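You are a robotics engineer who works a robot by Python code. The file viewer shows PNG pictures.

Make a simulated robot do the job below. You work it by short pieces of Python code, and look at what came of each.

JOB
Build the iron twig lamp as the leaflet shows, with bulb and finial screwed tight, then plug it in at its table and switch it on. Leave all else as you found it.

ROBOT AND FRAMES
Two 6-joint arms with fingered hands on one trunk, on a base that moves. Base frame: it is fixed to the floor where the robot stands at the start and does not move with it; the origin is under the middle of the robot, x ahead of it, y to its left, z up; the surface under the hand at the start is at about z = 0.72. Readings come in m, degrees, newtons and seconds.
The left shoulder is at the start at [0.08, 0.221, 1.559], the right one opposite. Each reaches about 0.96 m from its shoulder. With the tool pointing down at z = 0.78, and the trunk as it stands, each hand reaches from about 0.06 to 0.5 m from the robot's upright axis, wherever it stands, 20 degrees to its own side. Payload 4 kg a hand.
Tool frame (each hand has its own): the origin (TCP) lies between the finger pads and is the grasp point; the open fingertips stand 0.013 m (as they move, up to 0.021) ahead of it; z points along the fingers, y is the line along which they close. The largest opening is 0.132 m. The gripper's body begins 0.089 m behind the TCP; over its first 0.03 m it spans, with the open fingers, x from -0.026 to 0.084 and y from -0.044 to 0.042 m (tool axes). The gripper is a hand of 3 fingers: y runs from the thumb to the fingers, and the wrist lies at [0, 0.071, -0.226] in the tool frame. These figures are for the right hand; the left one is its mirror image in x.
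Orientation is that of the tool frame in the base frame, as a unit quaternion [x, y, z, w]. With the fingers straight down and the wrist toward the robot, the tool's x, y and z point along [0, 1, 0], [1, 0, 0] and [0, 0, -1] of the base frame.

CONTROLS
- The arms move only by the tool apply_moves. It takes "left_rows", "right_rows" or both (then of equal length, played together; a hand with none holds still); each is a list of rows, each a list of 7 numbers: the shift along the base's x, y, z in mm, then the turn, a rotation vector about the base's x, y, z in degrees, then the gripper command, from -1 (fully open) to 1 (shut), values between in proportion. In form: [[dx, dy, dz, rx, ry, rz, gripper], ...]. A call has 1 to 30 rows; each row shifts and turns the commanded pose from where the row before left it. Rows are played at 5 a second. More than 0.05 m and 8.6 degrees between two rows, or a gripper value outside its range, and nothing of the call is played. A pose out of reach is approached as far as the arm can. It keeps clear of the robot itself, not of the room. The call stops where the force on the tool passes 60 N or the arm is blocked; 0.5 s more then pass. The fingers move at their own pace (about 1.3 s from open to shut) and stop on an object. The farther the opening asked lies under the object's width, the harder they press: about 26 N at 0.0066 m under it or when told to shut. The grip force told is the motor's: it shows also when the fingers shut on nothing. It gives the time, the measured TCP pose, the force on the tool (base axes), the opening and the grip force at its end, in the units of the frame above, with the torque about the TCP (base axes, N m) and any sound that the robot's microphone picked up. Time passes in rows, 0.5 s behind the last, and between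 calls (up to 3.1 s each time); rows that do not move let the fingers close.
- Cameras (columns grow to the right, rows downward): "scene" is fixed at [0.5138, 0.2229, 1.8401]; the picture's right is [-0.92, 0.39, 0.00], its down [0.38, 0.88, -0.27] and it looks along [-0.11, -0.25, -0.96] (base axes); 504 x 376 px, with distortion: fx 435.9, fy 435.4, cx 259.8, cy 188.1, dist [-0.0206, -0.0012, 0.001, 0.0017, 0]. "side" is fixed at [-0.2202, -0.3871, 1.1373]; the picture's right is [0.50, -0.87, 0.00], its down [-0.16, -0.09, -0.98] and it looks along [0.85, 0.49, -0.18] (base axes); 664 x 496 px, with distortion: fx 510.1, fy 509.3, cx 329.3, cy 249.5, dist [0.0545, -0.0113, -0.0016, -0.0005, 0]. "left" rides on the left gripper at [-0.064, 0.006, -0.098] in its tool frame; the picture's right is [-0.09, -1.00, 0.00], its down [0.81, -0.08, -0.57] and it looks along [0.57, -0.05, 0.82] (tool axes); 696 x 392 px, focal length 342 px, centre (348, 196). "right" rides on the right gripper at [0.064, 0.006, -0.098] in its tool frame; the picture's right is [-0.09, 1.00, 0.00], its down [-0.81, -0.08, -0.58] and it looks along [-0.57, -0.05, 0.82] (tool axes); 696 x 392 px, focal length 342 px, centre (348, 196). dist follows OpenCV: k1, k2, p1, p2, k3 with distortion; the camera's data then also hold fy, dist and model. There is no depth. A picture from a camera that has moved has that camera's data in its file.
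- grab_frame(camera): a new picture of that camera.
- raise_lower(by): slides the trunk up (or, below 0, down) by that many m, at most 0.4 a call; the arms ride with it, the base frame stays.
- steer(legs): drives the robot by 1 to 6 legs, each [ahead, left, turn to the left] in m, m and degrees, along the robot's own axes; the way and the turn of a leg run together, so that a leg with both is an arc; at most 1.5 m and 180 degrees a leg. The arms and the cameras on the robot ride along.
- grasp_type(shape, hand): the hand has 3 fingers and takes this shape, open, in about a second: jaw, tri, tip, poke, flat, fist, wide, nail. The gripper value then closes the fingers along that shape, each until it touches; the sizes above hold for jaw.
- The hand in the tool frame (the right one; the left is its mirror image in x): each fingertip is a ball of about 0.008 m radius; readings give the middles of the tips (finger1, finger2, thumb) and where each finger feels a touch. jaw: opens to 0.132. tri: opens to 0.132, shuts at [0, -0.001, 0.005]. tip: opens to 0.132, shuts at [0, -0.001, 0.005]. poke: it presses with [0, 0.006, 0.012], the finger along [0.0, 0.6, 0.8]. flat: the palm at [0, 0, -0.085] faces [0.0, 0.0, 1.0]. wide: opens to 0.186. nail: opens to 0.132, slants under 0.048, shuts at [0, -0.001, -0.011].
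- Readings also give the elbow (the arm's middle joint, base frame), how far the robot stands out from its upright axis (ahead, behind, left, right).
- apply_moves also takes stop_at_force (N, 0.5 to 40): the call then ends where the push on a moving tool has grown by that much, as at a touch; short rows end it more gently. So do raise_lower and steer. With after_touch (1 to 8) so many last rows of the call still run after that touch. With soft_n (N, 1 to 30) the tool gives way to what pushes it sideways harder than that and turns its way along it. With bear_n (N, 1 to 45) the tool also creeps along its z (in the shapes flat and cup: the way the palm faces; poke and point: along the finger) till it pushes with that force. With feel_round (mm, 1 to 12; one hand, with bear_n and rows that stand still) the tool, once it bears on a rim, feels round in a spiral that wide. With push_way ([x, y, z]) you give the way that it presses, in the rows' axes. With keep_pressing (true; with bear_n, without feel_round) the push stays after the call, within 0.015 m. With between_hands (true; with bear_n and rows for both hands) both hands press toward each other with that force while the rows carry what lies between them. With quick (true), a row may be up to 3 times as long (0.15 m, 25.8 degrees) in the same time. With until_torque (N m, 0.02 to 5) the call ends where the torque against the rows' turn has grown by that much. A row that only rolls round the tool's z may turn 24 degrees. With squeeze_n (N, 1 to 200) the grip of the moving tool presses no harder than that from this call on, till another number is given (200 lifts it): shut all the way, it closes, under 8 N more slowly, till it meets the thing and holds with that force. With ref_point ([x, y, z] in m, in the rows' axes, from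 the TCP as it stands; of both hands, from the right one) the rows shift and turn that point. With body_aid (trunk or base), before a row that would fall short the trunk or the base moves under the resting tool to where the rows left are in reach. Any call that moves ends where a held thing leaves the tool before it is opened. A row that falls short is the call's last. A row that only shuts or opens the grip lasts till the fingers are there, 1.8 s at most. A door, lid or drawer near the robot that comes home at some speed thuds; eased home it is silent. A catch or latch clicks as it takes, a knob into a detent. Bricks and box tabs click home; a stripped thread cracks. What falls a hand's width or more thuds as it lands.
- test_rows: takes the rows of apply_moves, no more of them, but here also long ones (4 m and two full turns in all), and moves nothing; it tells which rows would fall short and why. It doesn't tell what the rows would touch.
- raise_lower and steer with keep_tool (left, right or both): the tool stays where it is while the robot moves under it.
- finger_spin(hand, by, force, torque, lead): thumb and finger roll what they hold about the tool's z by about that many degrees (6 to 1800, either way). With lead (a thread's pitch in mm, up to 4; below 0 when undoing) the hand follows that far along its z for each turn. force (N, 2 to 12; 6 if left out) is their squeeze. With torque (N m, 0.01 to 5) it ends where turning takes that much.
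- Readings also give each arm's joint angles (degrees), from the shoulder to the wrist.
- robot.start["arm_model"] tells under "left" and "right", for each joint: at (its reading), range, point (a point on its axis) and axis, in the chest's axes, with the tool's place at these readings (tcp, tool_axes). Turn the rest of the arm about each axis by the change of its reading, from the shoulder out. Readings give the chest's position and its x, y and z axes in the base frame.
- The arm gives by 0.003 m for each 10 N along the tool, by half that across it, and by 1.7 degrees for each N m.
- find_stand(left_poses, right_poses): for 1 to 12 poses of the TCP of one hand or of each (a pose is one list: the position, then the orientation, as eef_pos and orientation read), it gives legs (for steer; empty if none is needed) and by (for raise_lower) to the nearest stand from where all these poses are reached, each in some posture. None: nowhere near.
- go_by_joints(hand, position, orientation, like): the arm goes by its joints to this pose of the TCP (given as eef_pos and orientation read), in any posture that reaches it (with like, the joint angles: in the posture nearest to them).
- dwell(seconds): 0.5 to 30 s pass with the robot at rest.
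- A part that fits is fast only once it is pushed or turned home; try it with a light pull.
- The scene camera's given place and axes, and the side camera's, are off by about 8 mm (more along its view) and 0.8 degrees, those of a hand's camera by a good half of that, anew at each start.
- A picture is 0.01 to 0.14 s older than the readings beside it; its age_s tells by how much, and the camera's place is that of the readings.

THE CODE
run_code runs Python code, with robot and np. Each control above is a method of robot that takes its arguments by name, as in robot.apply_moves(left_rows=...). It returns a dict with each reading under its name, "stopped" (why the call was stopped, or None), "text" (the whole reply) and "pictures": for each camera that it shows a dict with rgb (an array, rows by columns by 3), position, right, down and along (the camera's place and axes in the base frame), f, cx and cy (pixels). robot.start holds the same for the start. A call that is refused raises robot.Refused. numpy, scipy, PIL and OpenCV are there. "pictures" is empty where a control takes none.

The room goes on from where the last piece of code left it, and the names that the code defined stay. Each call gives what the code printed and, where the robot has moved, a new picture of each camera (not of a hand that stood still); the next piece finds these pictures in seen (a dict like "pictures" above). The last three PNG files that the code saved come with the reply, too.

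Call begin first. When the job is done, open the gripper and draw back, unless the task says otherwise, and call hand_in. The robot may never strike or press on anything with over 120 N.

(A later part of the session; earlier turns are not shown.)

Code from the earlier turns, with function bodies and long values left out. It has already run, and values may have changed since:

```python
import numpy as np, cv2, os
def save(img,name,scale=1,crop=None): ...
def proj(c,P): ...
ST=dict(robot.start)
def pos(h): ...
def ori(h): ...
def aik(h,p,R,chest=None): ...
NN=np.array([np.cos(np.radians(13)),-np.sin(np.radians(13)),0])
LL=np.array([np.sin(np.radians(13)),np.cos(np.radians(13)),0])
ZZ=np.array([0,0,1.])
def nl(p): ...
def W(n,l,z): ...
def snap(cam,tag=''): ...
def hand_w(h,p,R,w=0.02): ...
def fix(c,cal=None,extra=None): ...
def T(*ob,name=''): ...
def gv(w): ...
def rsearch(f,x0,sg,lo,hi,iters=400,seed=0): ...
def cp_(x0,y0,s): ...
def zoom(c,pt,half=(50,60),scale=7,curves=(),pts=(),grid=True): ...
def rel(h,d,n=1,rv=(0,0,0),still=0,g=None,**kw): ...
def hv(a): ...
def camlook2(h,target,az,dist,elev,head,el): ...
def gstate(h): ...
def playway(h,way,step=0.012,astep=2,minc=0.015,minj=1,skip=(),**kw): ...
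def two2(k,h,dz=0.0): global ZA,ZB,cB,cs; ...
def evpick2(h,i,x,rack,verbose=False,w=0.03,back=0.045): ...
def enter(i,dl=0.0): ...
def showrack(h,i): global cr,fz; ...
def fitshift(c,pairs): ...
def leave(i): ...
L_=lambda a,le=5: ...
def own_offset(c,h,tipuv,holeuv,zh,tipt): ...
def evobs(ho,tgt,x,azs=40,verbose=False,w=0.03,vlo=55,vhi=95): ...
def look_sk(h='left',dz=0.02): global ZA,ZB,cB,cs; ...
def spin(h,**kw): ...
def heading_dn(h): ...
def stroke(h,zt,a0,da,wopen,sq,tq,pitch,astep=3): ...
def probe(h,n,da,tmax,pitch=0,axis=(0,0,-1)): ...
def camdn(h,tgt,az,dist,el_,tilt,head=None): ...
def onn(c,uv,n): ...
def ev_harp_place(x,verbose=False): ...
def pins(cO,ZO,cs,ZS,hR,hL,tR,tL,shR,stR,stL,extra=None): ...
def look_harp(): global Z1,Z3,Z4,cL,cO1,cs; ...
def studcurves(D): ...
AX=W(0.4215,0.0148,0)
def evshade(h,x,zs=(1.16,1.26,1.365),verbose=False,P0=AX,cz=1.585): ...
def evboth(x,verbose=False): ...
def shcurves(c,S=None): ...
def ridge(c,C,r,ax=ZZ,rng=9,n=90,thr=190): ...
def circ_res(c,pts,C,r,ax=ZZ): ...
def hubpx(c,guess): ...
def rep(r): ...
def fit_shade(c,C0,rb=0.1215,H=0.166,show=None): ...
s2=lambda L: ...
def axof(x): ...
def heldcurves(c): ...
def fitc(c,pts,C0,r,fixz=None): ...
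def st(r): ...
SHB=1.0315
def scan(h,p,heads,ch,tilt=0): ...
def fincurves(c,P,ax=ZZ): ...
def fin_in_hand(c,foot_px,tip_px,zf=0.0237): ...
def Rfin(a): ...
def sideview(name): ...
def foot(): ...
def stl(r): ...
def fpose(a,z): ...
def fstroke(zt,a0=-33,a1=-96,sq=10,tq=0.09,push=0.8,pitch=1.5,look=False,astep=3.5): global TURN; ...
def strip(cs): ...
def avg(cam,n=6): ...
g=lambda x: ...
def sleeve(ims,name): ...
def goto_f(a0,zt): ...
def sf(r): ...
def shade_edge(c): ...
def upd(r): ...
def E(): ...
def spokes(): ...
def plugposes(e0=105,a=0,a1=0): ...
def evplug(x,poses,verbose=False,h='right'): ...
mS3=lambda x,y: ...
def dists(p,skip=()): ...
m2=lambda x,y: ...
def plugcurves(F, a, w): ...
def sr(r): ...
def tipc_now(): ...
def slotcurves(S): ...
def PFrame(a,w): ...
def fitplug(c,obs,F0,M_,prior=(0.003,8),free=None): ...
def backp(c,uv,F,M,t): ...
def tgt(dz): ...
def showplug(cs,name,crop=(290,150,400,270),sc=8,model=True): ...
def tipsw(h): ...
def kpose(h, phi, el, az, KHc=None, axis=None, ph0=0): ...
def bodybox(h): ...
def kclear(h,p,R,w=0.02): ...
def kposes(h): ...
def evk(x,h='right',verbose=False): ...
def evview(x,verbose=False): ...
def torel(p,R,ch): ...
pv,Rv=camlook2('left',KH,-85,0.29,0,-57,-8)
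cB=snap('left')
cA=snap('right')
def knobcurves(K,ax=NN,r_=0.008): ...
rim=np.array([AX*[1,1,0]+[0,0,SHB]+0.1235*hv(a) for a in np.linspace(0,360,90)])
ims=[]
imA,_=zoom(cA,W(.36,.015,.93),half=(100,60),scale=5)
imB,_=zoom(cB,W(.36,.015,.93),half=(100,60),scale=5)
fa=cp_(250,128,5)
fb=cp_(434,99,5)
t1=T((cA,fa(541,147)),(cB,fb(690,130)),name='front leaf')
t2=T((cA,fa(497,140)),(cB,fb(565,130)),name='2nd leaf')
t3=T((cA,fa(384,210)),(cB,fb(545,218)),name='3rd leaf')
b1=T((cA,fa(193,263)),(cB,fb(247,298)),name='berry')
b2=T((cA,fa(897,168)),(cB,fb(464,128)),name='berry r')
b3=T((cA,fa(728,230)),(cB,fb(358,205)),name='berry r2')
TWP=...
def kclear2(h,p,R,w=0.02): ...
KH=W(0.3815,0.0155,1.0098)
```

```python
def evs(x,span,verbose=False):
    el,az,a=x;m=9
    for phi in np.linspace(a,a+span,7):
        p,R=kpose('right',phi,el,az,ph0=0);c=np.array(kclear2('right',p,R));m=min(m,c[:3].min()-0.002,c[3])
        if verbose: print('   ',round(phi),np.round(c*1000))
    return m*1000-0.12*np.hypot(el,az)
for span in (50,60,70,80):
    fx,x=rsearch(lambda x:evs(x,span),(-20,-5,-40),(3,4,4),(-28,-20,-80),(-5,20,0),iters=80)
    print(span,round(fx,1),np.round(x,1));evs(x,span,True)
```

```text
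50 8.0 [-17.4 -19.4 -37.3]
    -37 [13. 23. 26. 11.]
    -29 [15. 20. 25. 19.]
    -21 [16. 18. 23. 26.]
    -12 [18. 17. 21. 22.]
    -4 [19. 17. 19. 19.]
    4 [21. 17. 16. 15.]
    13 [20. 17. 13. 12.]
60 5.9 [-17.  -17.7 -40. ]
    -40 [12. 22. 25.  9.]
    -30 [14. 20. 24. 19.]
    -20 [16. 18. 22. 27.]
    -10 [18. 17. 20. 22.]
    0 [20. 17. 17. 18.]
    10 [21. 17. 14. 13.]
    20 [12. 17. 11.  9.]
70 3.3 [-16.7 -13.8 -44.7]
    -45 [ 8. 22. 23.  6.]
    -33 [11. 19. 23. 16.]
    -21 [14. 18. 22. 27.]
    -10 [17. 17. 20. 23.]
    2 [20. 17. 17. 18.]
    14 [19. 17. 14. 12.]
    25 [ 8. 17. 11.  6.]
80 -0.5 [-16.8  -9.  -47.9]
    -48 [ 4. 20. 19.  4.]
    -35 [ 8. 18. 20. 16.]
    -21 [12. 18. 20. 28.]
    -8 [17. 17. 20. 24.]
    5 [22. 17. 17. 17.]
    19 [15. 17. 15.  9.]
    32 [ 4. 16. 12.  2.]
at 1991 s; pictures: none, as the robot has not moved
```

```python
EL,AZ=-17,-10
def kp(phi,back=0,dz=0,dl=0):
    p,R=kpose('right',phi,EL,AZ,ph0=0);return p+(0.001-back)*NN+dz*ZZ+dl*LL,R
for back,dz in ((0.12,-0.014),(0.10,-0.014),(0.085,-0.014),(0.07,-0.012),(0.055,-0.011),(0.04,-0.009),(0.025,-0.006),(0.012,-0.002),(0,0)):
    print(back,dz,np.round(np.array(kclear2('right',*kp(-8,back,dz),w=0.028))*1000))
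for phi in (-42,-35,-25,0,15,22):
    print(phi,np.round(np.array(kclear2('right',*kp(phi),w=0.028))*1000),np.round(np.array(kclear2('right',*kp(phi),w=0.016))*1000),[np.round(q) for q in aik('right',*kp(phi))][0])
r=rel('right',(0,0,0),still=3,g=gv(0.028),quiet=True)
playway('right',[kp(-8,0.12,-0.014)],step=0.01,astep=2,minc=0.015)
r=rel('right',(0,0,0),still=2,quiet=True);sr(r)
```

```text
0.12 -0.014 [ 39. 132. 136.  78.]
0.1 -0.014 [ 23. 115. 117.  60.]
0.085 -0.014 [ 14. 101. 103.  47.]
0.07 -0.012 [11. 86. 88. 37.]
0.055 -0.011 [12. 71. 74. 29.]
0.04 -0.009 [14. 56. 59. 27.]
0.025 -0.006 [13. 41. 44. 28.]
0.012 -0.002 [14. 28. 31. 29.]
0 0 [17. 16. 19. 24.]
-42 [ 6. 19. 19.  9.] [ 7. 19. 19.  9.] [ 21.   7.   0. 101.  68. -61. -20.]
-35 [ 8. 18. 20. 15.] [ 9. 18. 20. 15.] [ 21.   7.   0. 100.  72. -60. -17.]
-25 [11. 17. 20. 24.] [12. 17. 20. 24.] [ 20.   6.   0.  99.  79. -57. -14.]
0 [20. 16. 18. 20.] [20. 16. 18. 18.] [ 17.   4.   0.  98.  97. -49.  -7.]
15 [18. 16. 15. 11.] [19. 16. 15. 10.] [ 14.   3.   0.  98. 108. -43.  -3.]
22 [12. 16. 13.  7.] [13. 16. 13.  7.] [ 13.   3.   0.  98. 114. -40.  -2.]
-> [0.258 0.014 0.995] q [ 26. -12.   0. 113.  94. -59. -10.] jm 14 jump 4 | body 0.132 ('lshade', 1) | fing 0.039 ('lshade', 0)
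  clear 0.043 jm 14
right pos [ 0.2543 -0.0456  0.995 ] F [-0.9, 0.1, 0.0] T [-0.03, 0.01, -0.03] w 0.0279 gf 0.0 q [26.1, -12.7, 0.0, 113.5, 94.2, -59.7, -10.9] stopped: None
tcp [0.2579 0.0128 0.995 ] F nl [-0.04  0.24  0.08] T [ 0.05 -0.02 -0.02] w 0.0279 0.0 None
at 1995 s; pictures: scene, right, side
```

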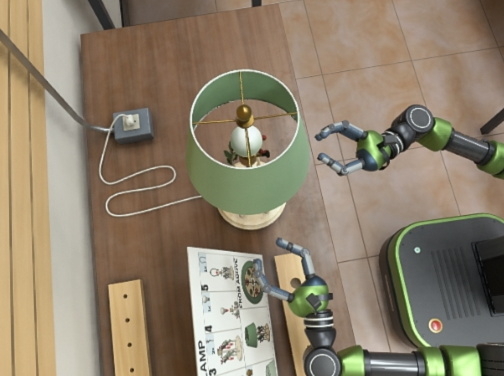

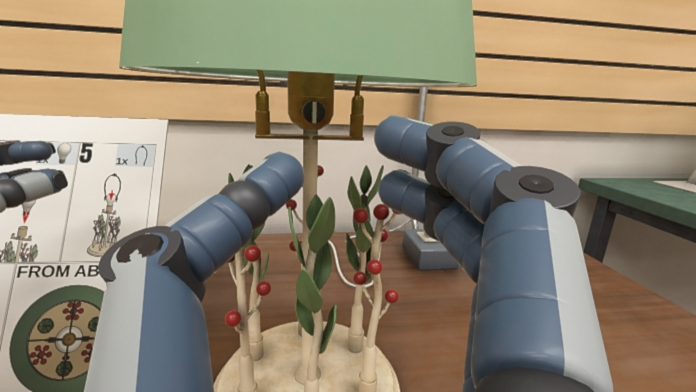

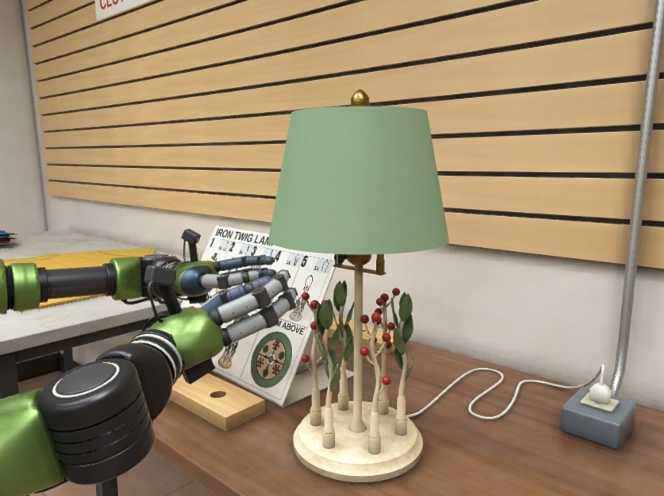

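```python
pv,Rv=camlook2('left',KH,-80,0.29,0,-66,-13);print(np.round(nl(pv),3))
playway('left',[(pv,Rv)],step=0.01,astep=2,minc=0.04)
playway('right',[kp(-8,0.085,-0.014),kp(-8,0.07,-0.012)],step=0.005,astep=2,minc=0.005,skip=('head',),stop_at_force=2.5)
r=rel('right',(0,0,0),still=2,quiet=True);sr(r)
def kview(name='a.png',model=True):
    cA=snap('right');cB=snap('left');ims=[]
    im,_=zoom(cA,KH,half=(110,75),scale=4,curves=[proj(fix(cA),x) for x in knobcurves(KH)] if model else []);ims.append(g(im))
    im,_=zoom(cB,KH-0.045*NN-[0,0,0.008],half=(130,75),scale=4,curves=[]);ims.append(g(im))
    save(np.hstack(ims),name);return cA,cB
cA,cB=kview()
```

```text
[0.37  0.198 0.969]
-> [0.37  0.198 0.969] q [-11.  34.   0.  50. 100. -95. -14.] jm 20 jump 3 | body 0.119 ('leaflet', 11) | fing 0.077 ('lshade', 34)
  clear 0.081 jm 20
left pos [0.4047 0.11   0.971 ] F [-0.3, 0.5, -1.0] T [0.0, -0.04, -0.01] w 0.0441 gf 0.0 q [-10.7, 32.7, 0.0, 52.6, 99.7, -94.9, -12.2] stopped: None
  -> [0.308 0.014 0.997] q [ 22.  -5.   0. 107.  93. -55. -10.] jm 21 jump 1 | body 0.086 ('lshade', 3) | fing 0.011 ('lshade', 0)
  clear 0.015 jm 17
right pos [ 0.3044 -0.056   0.9958] F [0.1, -0.2, -0.1] T [0.02, -0.01, 0.01] w 0.0279 gf 0.0 q [22.1, -5.9, 0.0, 107.5, 92.7, -55.7, -10.2] stopped: None
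tcp [0.3093 0.014  0.9957] F nl [ 0.12 -0.06  0.  ] T [ 0.01  0.01 -0.02] w 0.0279 0.1 None
crop origin 208 44 scale 4
crop origin 356 16 scale 4
at 2000 s; pictures: scene, right, left, side, a.png
```

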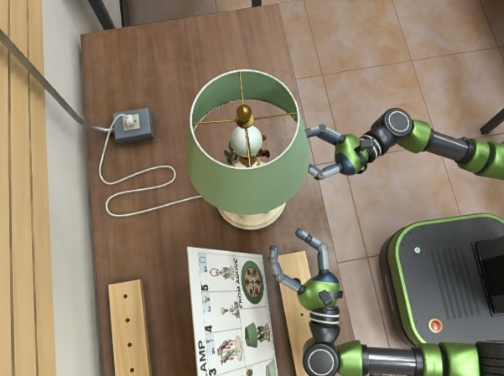

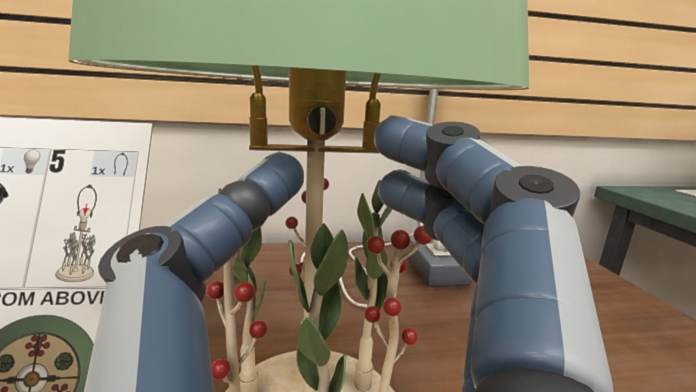

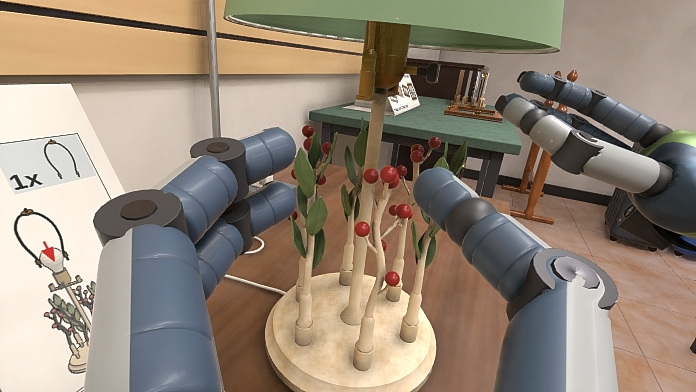

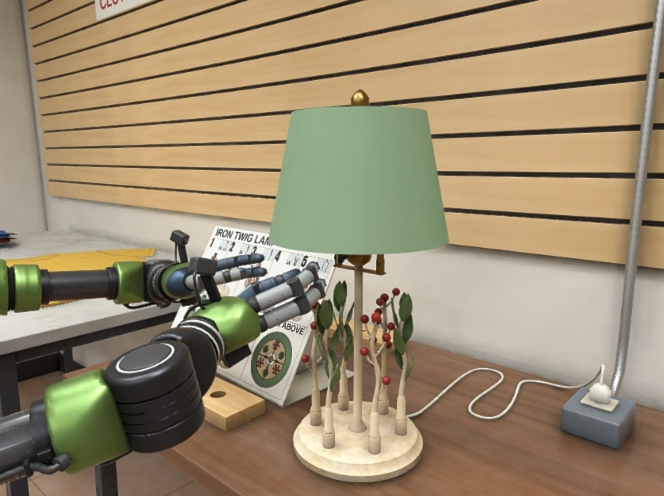

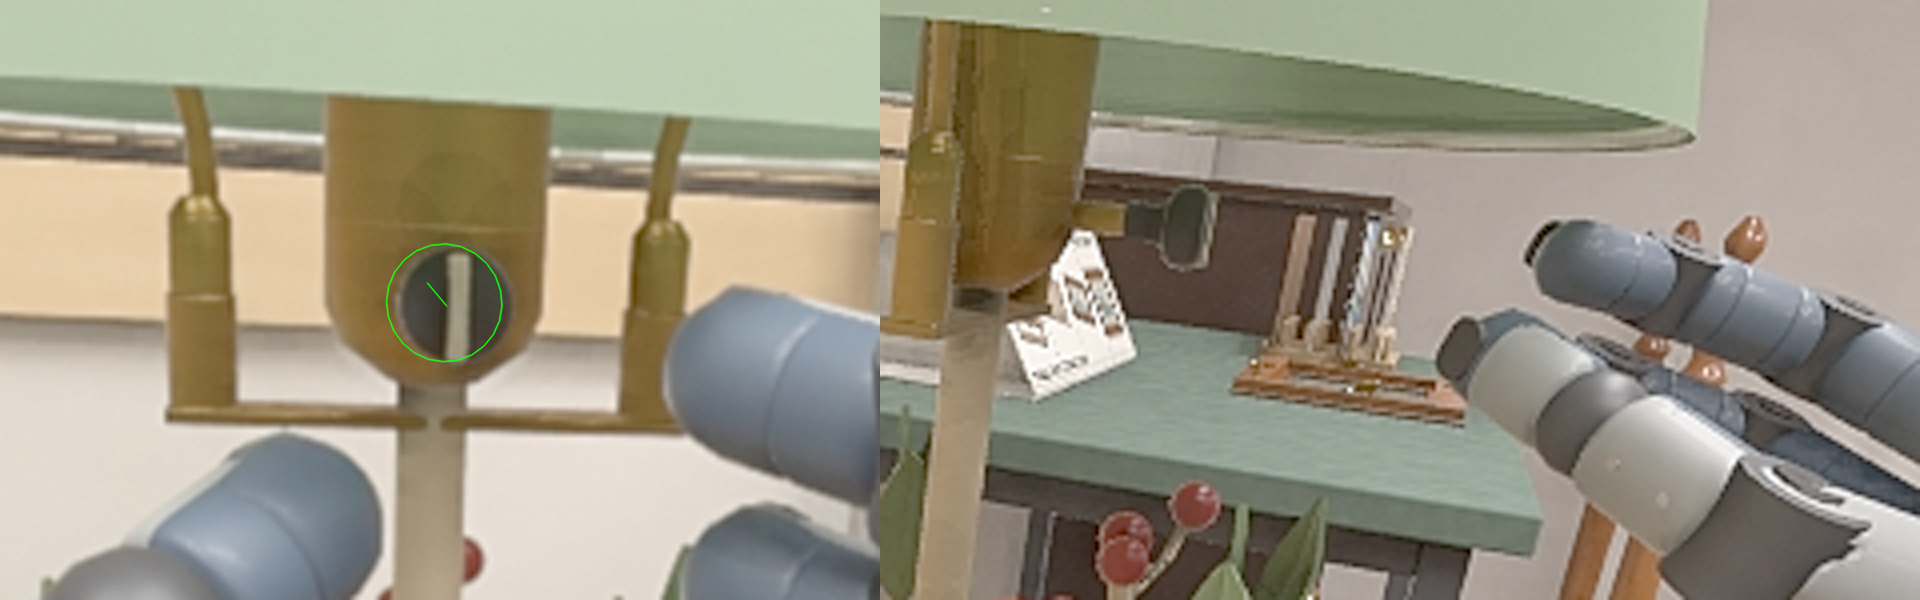

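```python
KH=W(0.3815,0.0145,1.0095)
playway('right',[kp(-8,0.055,-0.011),kp(-8,0.04,-0.009),kp(-8,0.025,-0.005)],step=0.005,astep=2,minc=0.005,skip=('head','ltw3'),stop_at_force=2.5)
r=rel('right',(0,0,0),still=2,quiet=True);sr(r)
cA,cB=kview()
```

```text
-> [0.353 0.013 1.003] q [ 19.   1.   0. 101.  92. -53.  -9.] jm 27 jump 1 | body 0.041 ('lshade', 3) | fing 0.012 ('lshade', 8)
  clear 0.016 jm 23
right pos [ 0.3457 -0.0657  1.0027] F [0.7, 0.4, -0.3] T [0.0, 0.01, 0.01] w 0.0279 gf 0.0 q [19.7, 0.5, 0.0, 101.9, 92.1, -53.8, -9.1] stopped: None
tcp [0.3516 0.0137 1.0028] F nl [-0.15  0.09  0.2 ] T [ 0.04  0.03 -0.02] w 0.0279 0.1 None
crop origin 216 69 scale 4
crop origin 356 16 scale 4
at 2004 s; pictures: scene, right, side, a.png
```

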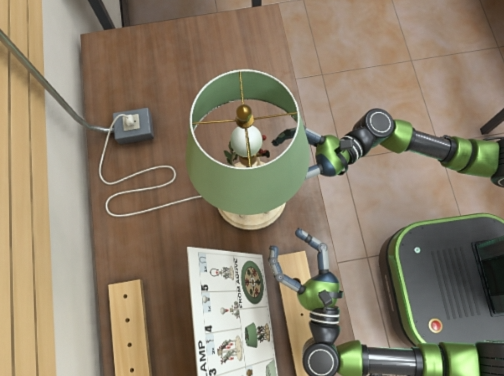

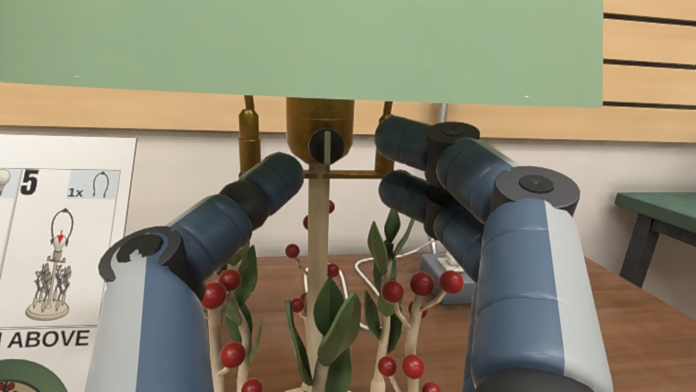

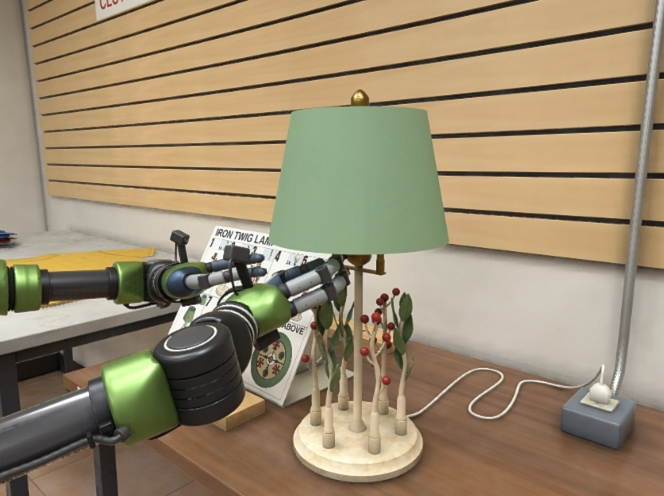

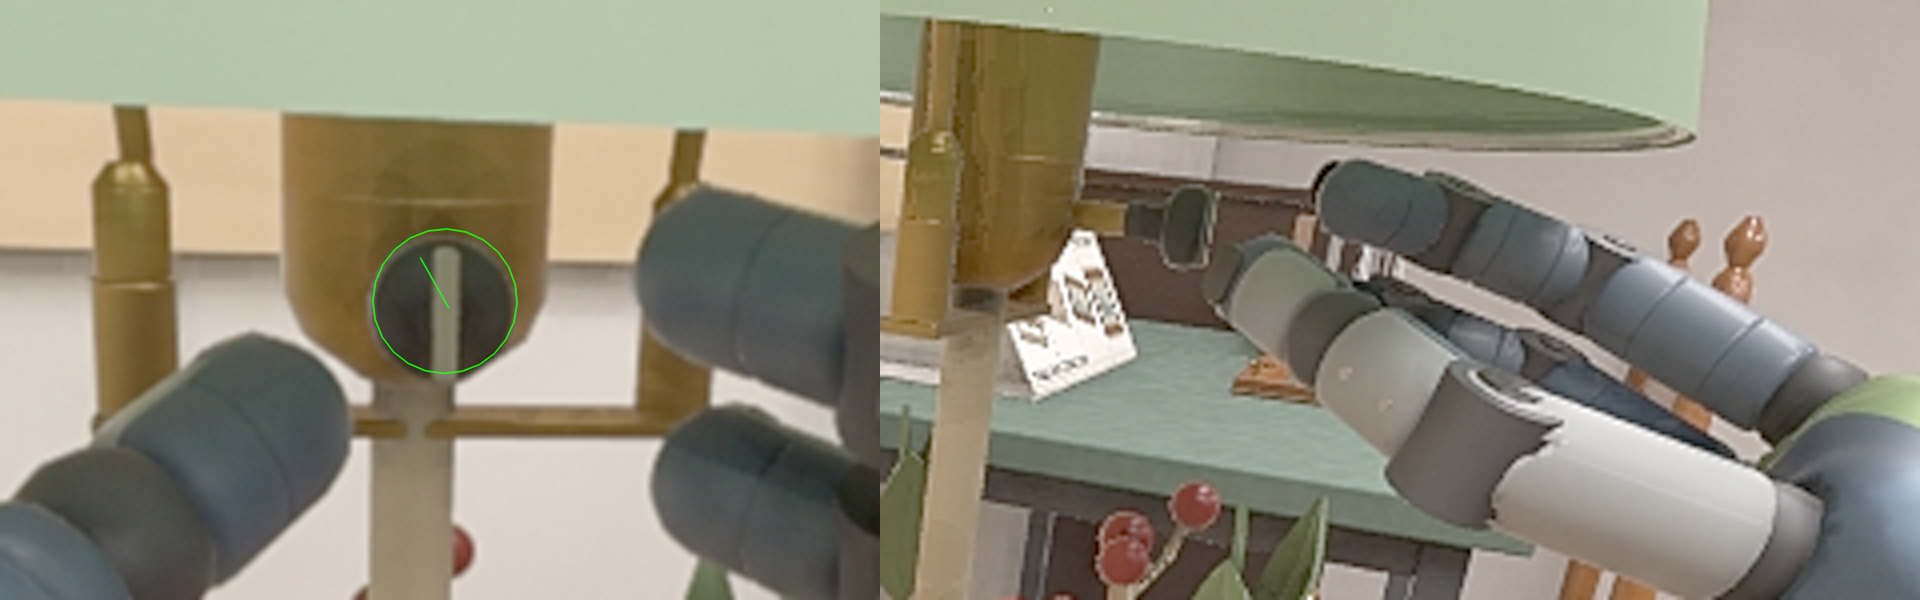

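```python
KH=W(0.3815,0.0147,1.009)
playway('right',[kp(-10,0.012,-0.002),kp(-15,0,0),kp(-25),kp(-32)],step=0.004,astep=2,minc=0.005,skip=('head','ltw3'),stop_at_force=2.5)
r=rel('right',(0,0,0),still=2,quiet=True);sr(r)
print(np.round(tipsw('right')-nl(KH),4))
cA,cB=kview()
```

```text
-> [0.378 0.013 1.008] q [ 19.   5.   0.  98.  86. -54. -11.] jm 31 jump 2 | body 0.016 ('lshade', 3) | fing 0.015 ('lshade', 10) 
  -> [0.378 0.013 1.009] q [ 21.   6.   0. 100.  74. -59. -17.] jm 33 jump 2 | body 0.017 ('lshade', 3) | fing 0.010 ('lshade', 11)
  clear 0.014 jm 29
right pos [ 0.372  -0.0745  1.0093] F [0.9, -0.5, -1.9] T [-0.01, -0.01, 0.01] w 0.0279 gf 0.1 q [21.1, 5.9, 0.0, 100.4, 74.6, -59.5, -16.6] stopped: None
tcp [0.3784 0.0125 1.0106] F nl [0.24 0.16 0.11] T [-0.01 -0.05  0.01] w 0.0279 0.0 None
[[-0.006  -0.0141  0.0238]
 [ 0.0015 -0.0271  0.0059]
 [ 0.0047  0.0168 -0.0087]]
crop origin 219 98 scale 4
crop origin 356 17 scale 4
at 2009 s; pictures: scene, right, side, a.png
```

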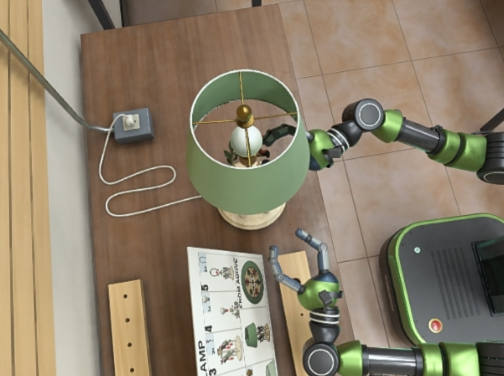

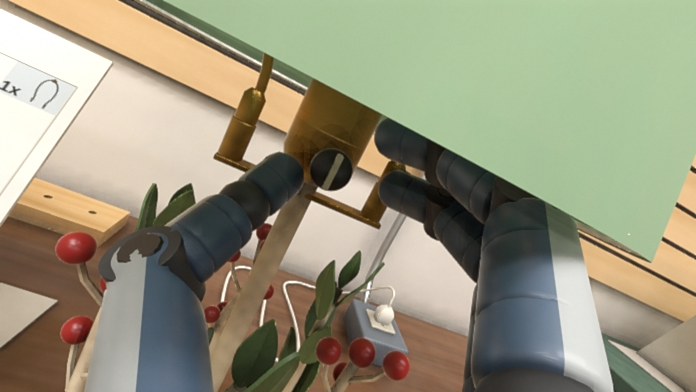

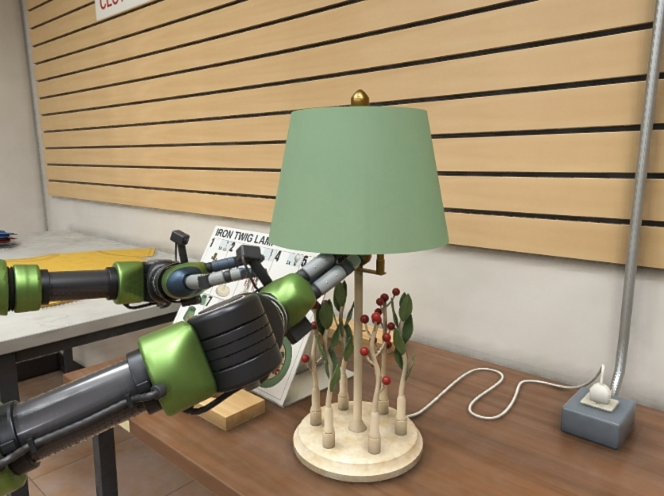

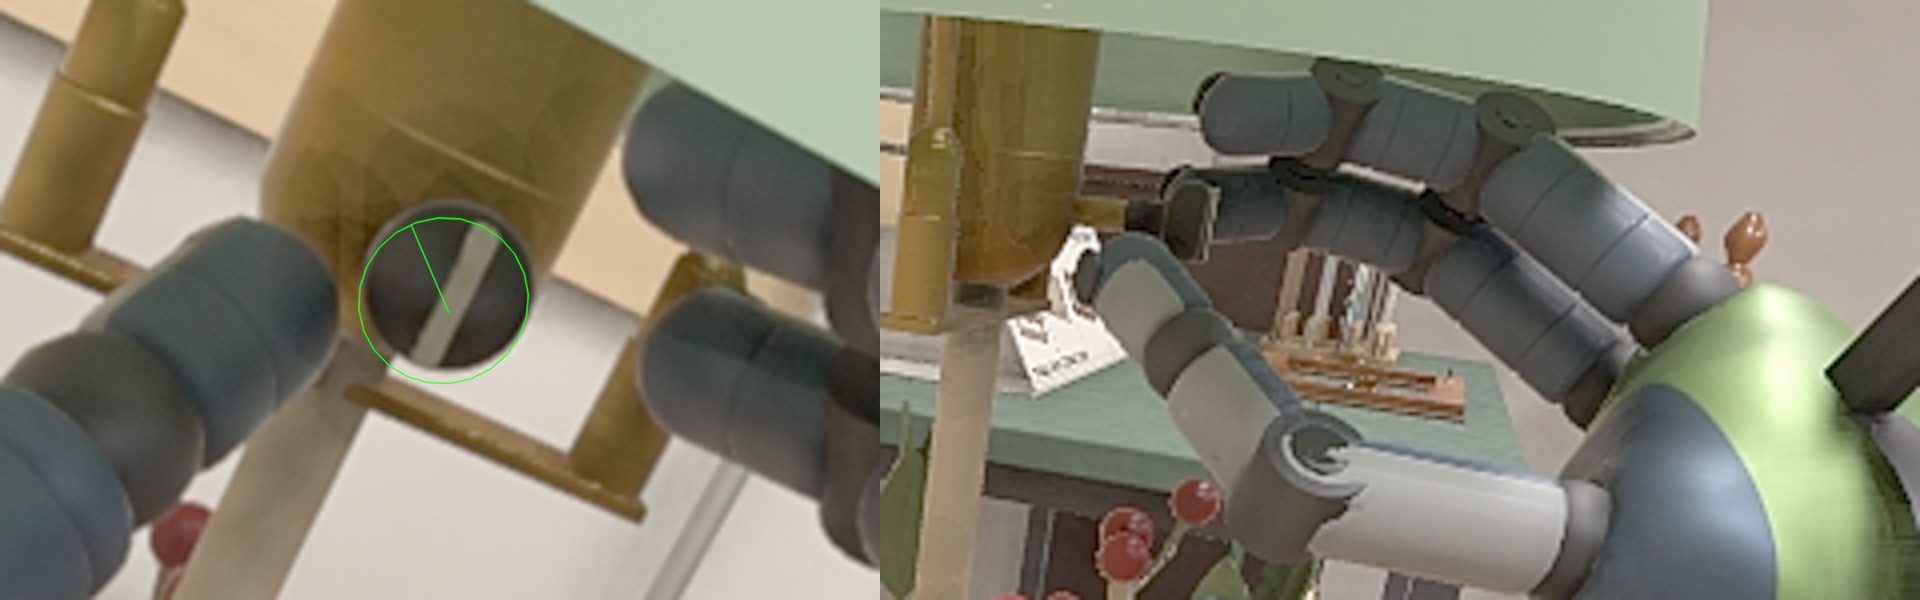

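```python
def circ(c,P,r_):
    c=fix(c);d=P-np.array(c['position']);d/=np.linalg.norm(d);u=np.cross(d,ZZ);u/=np.linalg.norm(u);v=np.cross(d,u)
    return proj(c,np.array([P+r_*(np.cos(a)*u+np.sin(a)*v) for a in np.linspace(0,2*np.pi,25)]))
def kview2(name='a.png'):
    cA=snap('right');cB=snap('left');ims=[]
    tp=[pos('right')+ori('right')@np.array(t) for t in ST['right_fingertips']]
    for c,hf,sc in ((cA,(70,60),7),(cB,(47,40),10.5)):
        cu=[proj(fix(c),x) for x in knobcurves(KH)]+[circ(c,t,0.008) for t in tp]
        im,_=zoom(c,KH,half=hf,scale=sc,curves=cu);ims.append(g(im))
    save(np.hstack(ims),name);return cA,cB
cA,cB=kview2()
```

```text
crop origin 259 113 scale 7
crop origin 383 34 scale 10.5
at 2009 s; pictures: a.png
```

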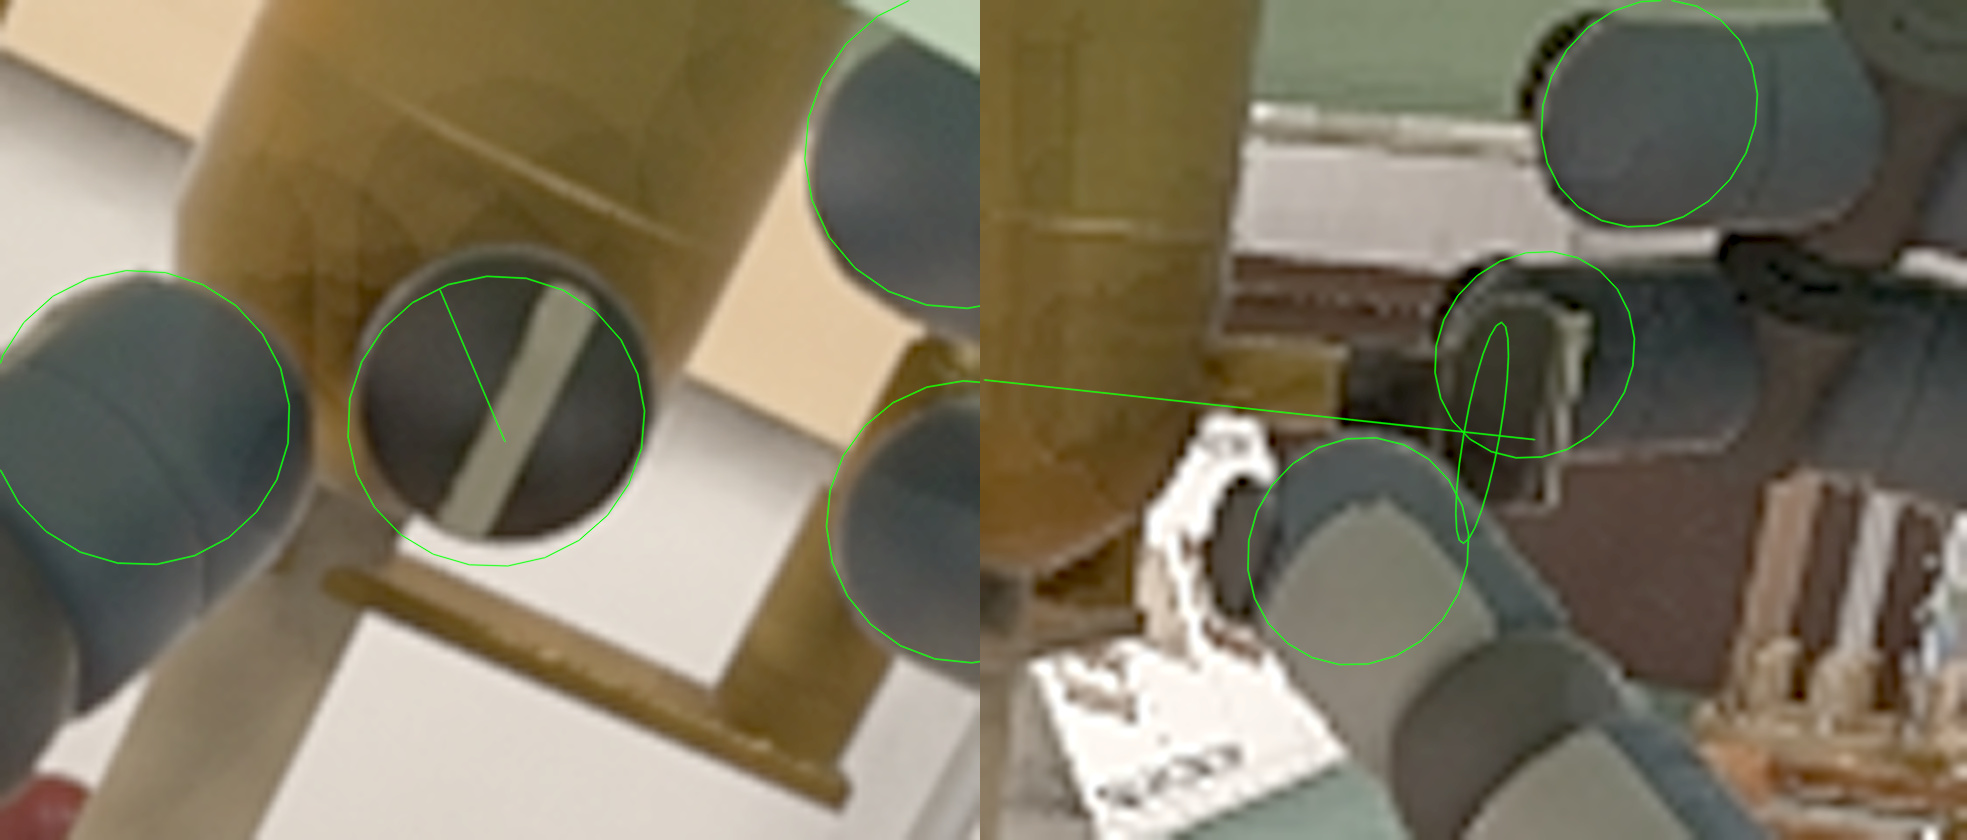

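```python
KH=T((cA,cp_(259,113,7)(507,393)),(cB,cp_(383,34,10.5)(1503-980,402)))
def kp(phi,back=0,dz=0,dl=0):
    p,R=kpose('right',phi,EL,AZ,ph0=0);return p+(-back)*NN+dz*ZZ+dl*LL,R
for phi in (-42,-38,20,24): print(phi,np.round(np.array(kclear2('right',*kp(phi),w=0.028))*1000),np.round(np.array(kclear2('right',*kp(phi),w=0.016))*1000))
playway('right',[kp(-38)],step=0.003,astep=2,minc=0.003,skip=('head','ltw3'),stop_at_force=2.5)
r=rel('right',(0,0,0),still=2,quiet=True);sr(r)
print(np.round(tipsw('right')-nl(KH),4))
cA,cB=kview2();kview('b.png')
```

```text
nl [0.3802 0.0152 1.0112] err mm [0.2 0.2]
-42 [ 4. 21. 21. 10.] [ 5. 21. 21. 10.]
-38 [ 5. 20. 21. 14.] [ 6. 20. 21. 14.]
20 [12. 19. 15. 11.] [13. 19. 15. 10.]
24 [ 9. 19. 14.  8.] [ 9. 19. 14.  8.]
-> [0.376 0.013 1.011] q [ 21.   6.   0. 101.  70. -61. -18.] jm 33 jump 2 | body 0.018 ('lshade', 3) | fing 0.005 ('lshade', 11)
  clear 0.009 jm 33
right pos [ 0.3682 -0.0714  1.0122] F [0.5, -0.2, 0.2] T [-0.02, 0.01, 0.02] w 0.0279 gf 0.1 q [21.5, 5.8, 0.0, 101.8, 70.5, -61.1, -18.1] stopped: None
tcp [0.3751 0.0133 1.0123] F nl [-0.31 -0.06  0.12] T [-0.03  0.02  0.01] w 0.0279 0.0 None
[[-0.0079 -0.0116  0.0244]
 [-0.0005 -0.0263  0.0078]
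 [ 0.0027  0.016  -0.011 ]]
crop origin 261 110 scale 7
crop origin 385 32 scale 10.5
crop origin 221 95 scale 4
crop origin 359 14 scale 4
at 2011 s; pictures: scene, right, side, a.png, b.png
```

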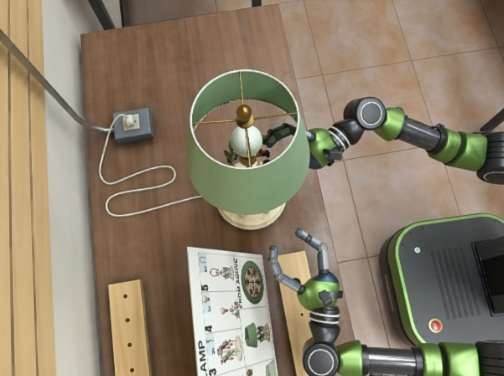

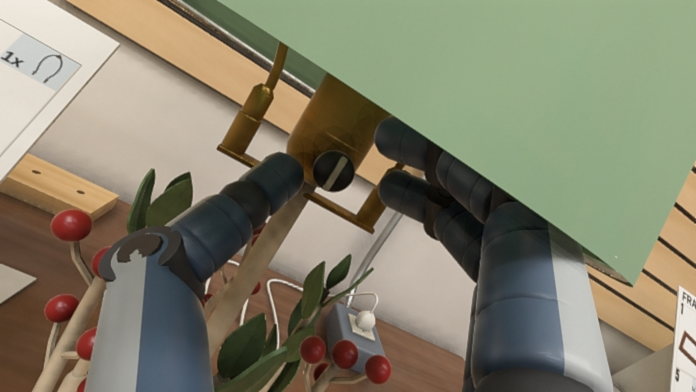

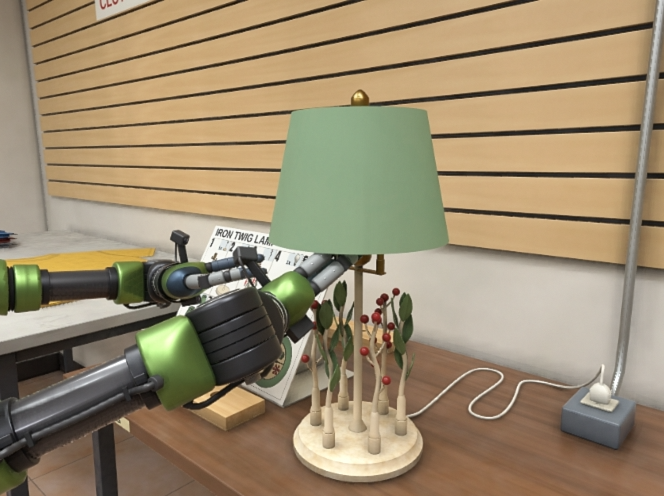

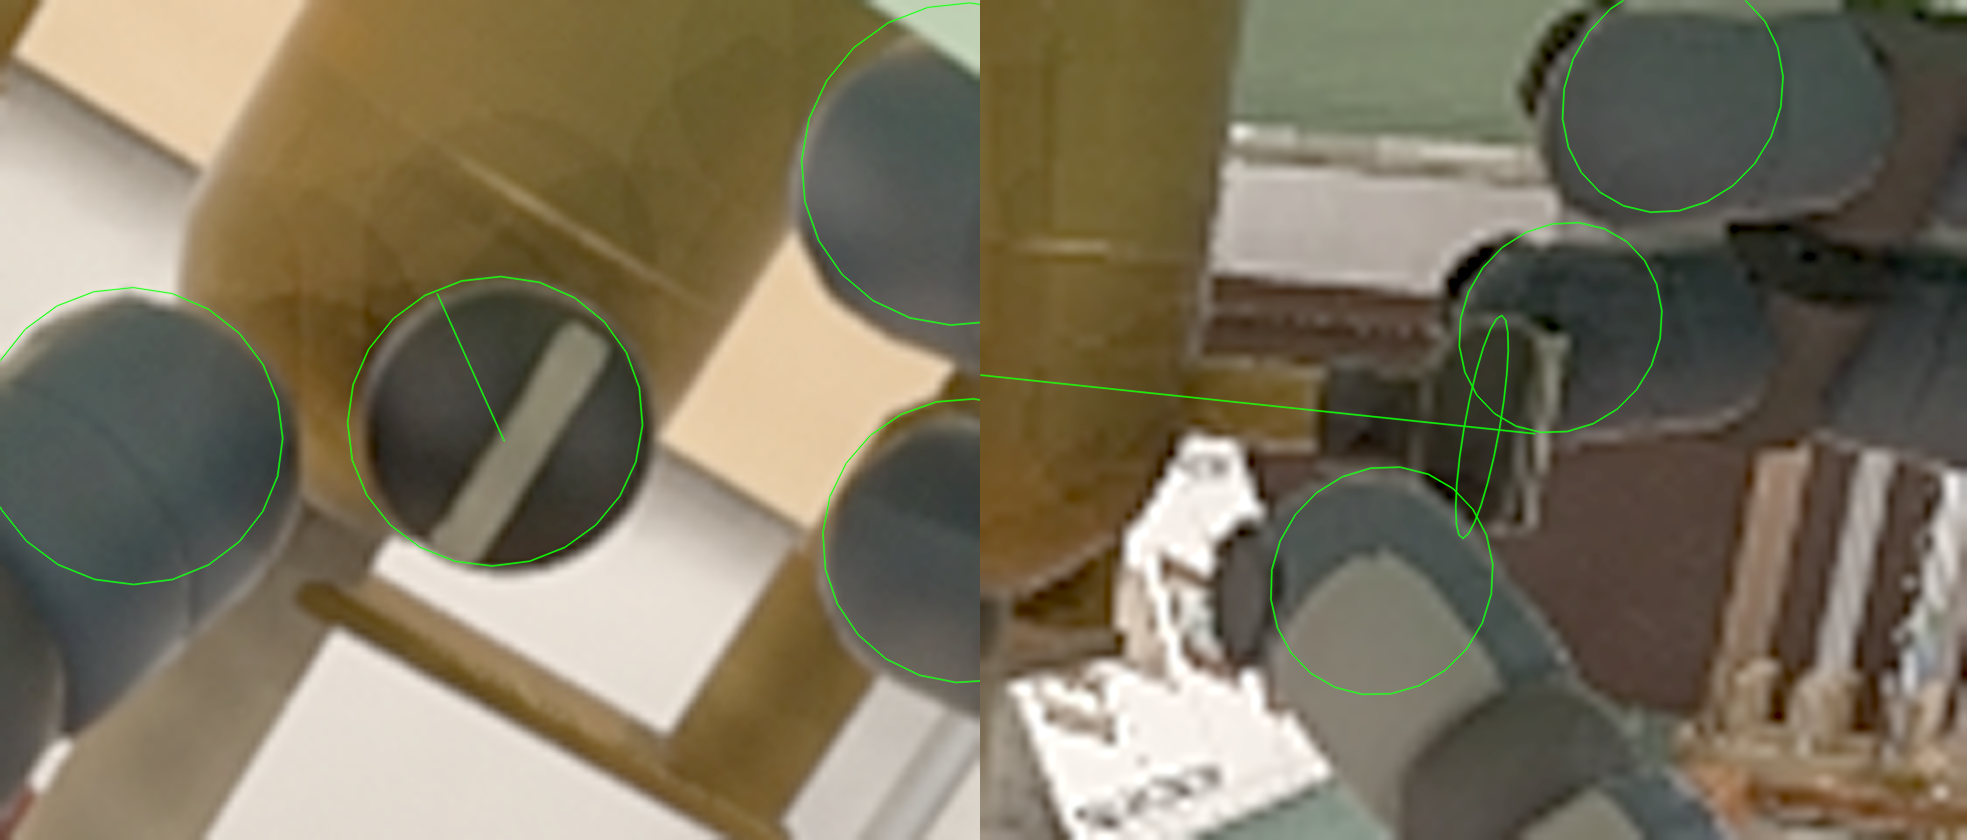

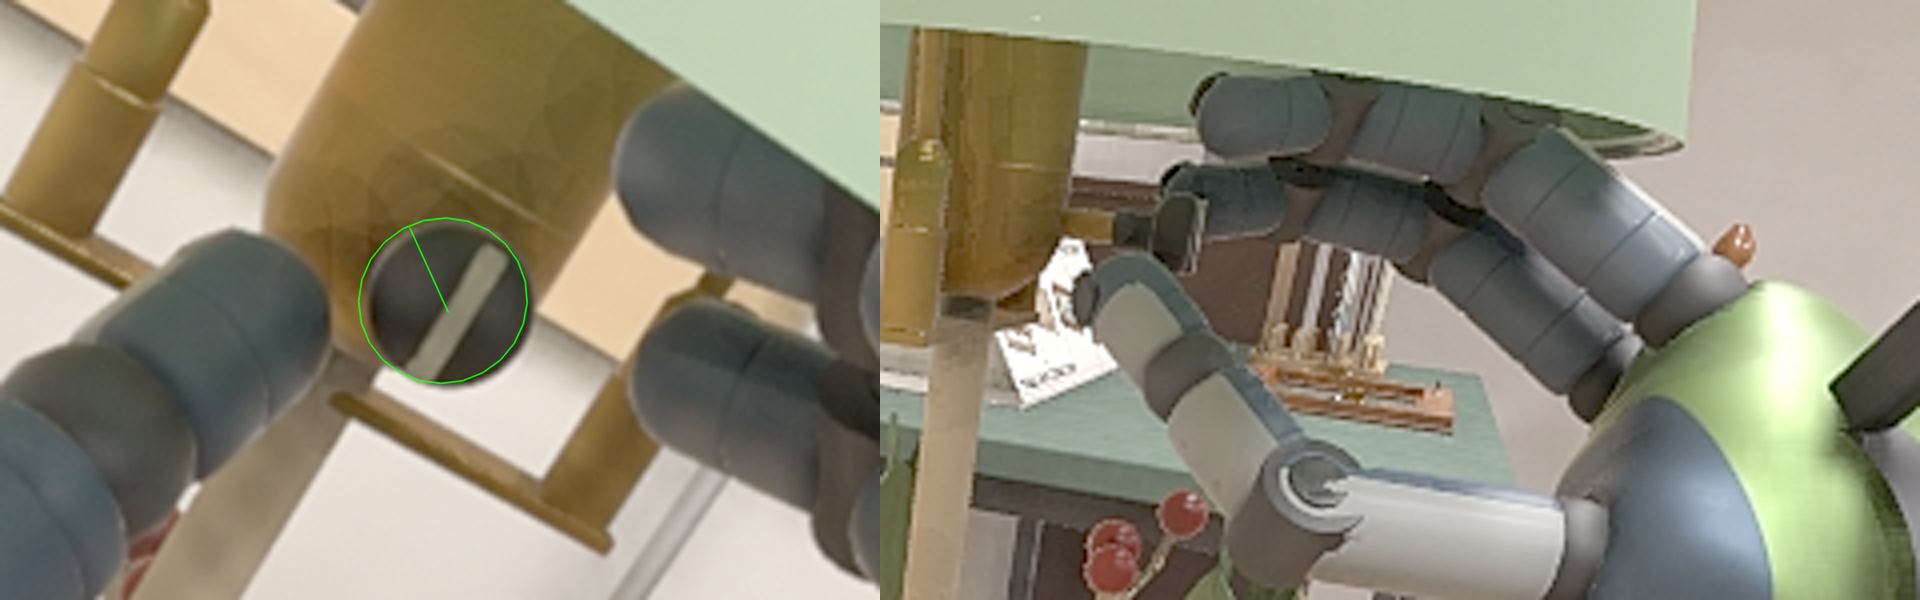

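```python
r=rel('right',(0,0,0),still=10,g=1,squeeze_n=6,quiet=True);sr(r)
print(np.round(tipsw('right')-nl(KH),4),ST.get('right_touch'),ST['right_fingertips'])
cA,cB=kview2()
```

```text
tcp [0.3758 0.0133 1.0108] F nl [1.42 0.37 0.03] T [-0.   -0.03  0.  ] w 0.0093 6.2 None
[[-0.0048  0.0015  0.014 ]
 [ 0.0028 -0.0129 -0.0043]
 [ 0.0013  0.0113 -0.0092]] [[0.0062, 0.0025, 0.0037], [-0.0056, 0.0021, 0.0026], [0.0006, -0.0102, 0.0026]] [[0.0127, 0.0061, 0.0045], [-0.0118, 0.0049, 0.0049], [0.0003, -0.0166, 0.0031]]
crop origin 262 108 scale 7
crop origin 386 31 scale 10.5
at 2015 s; pictures: scene, right, side, a.png
```

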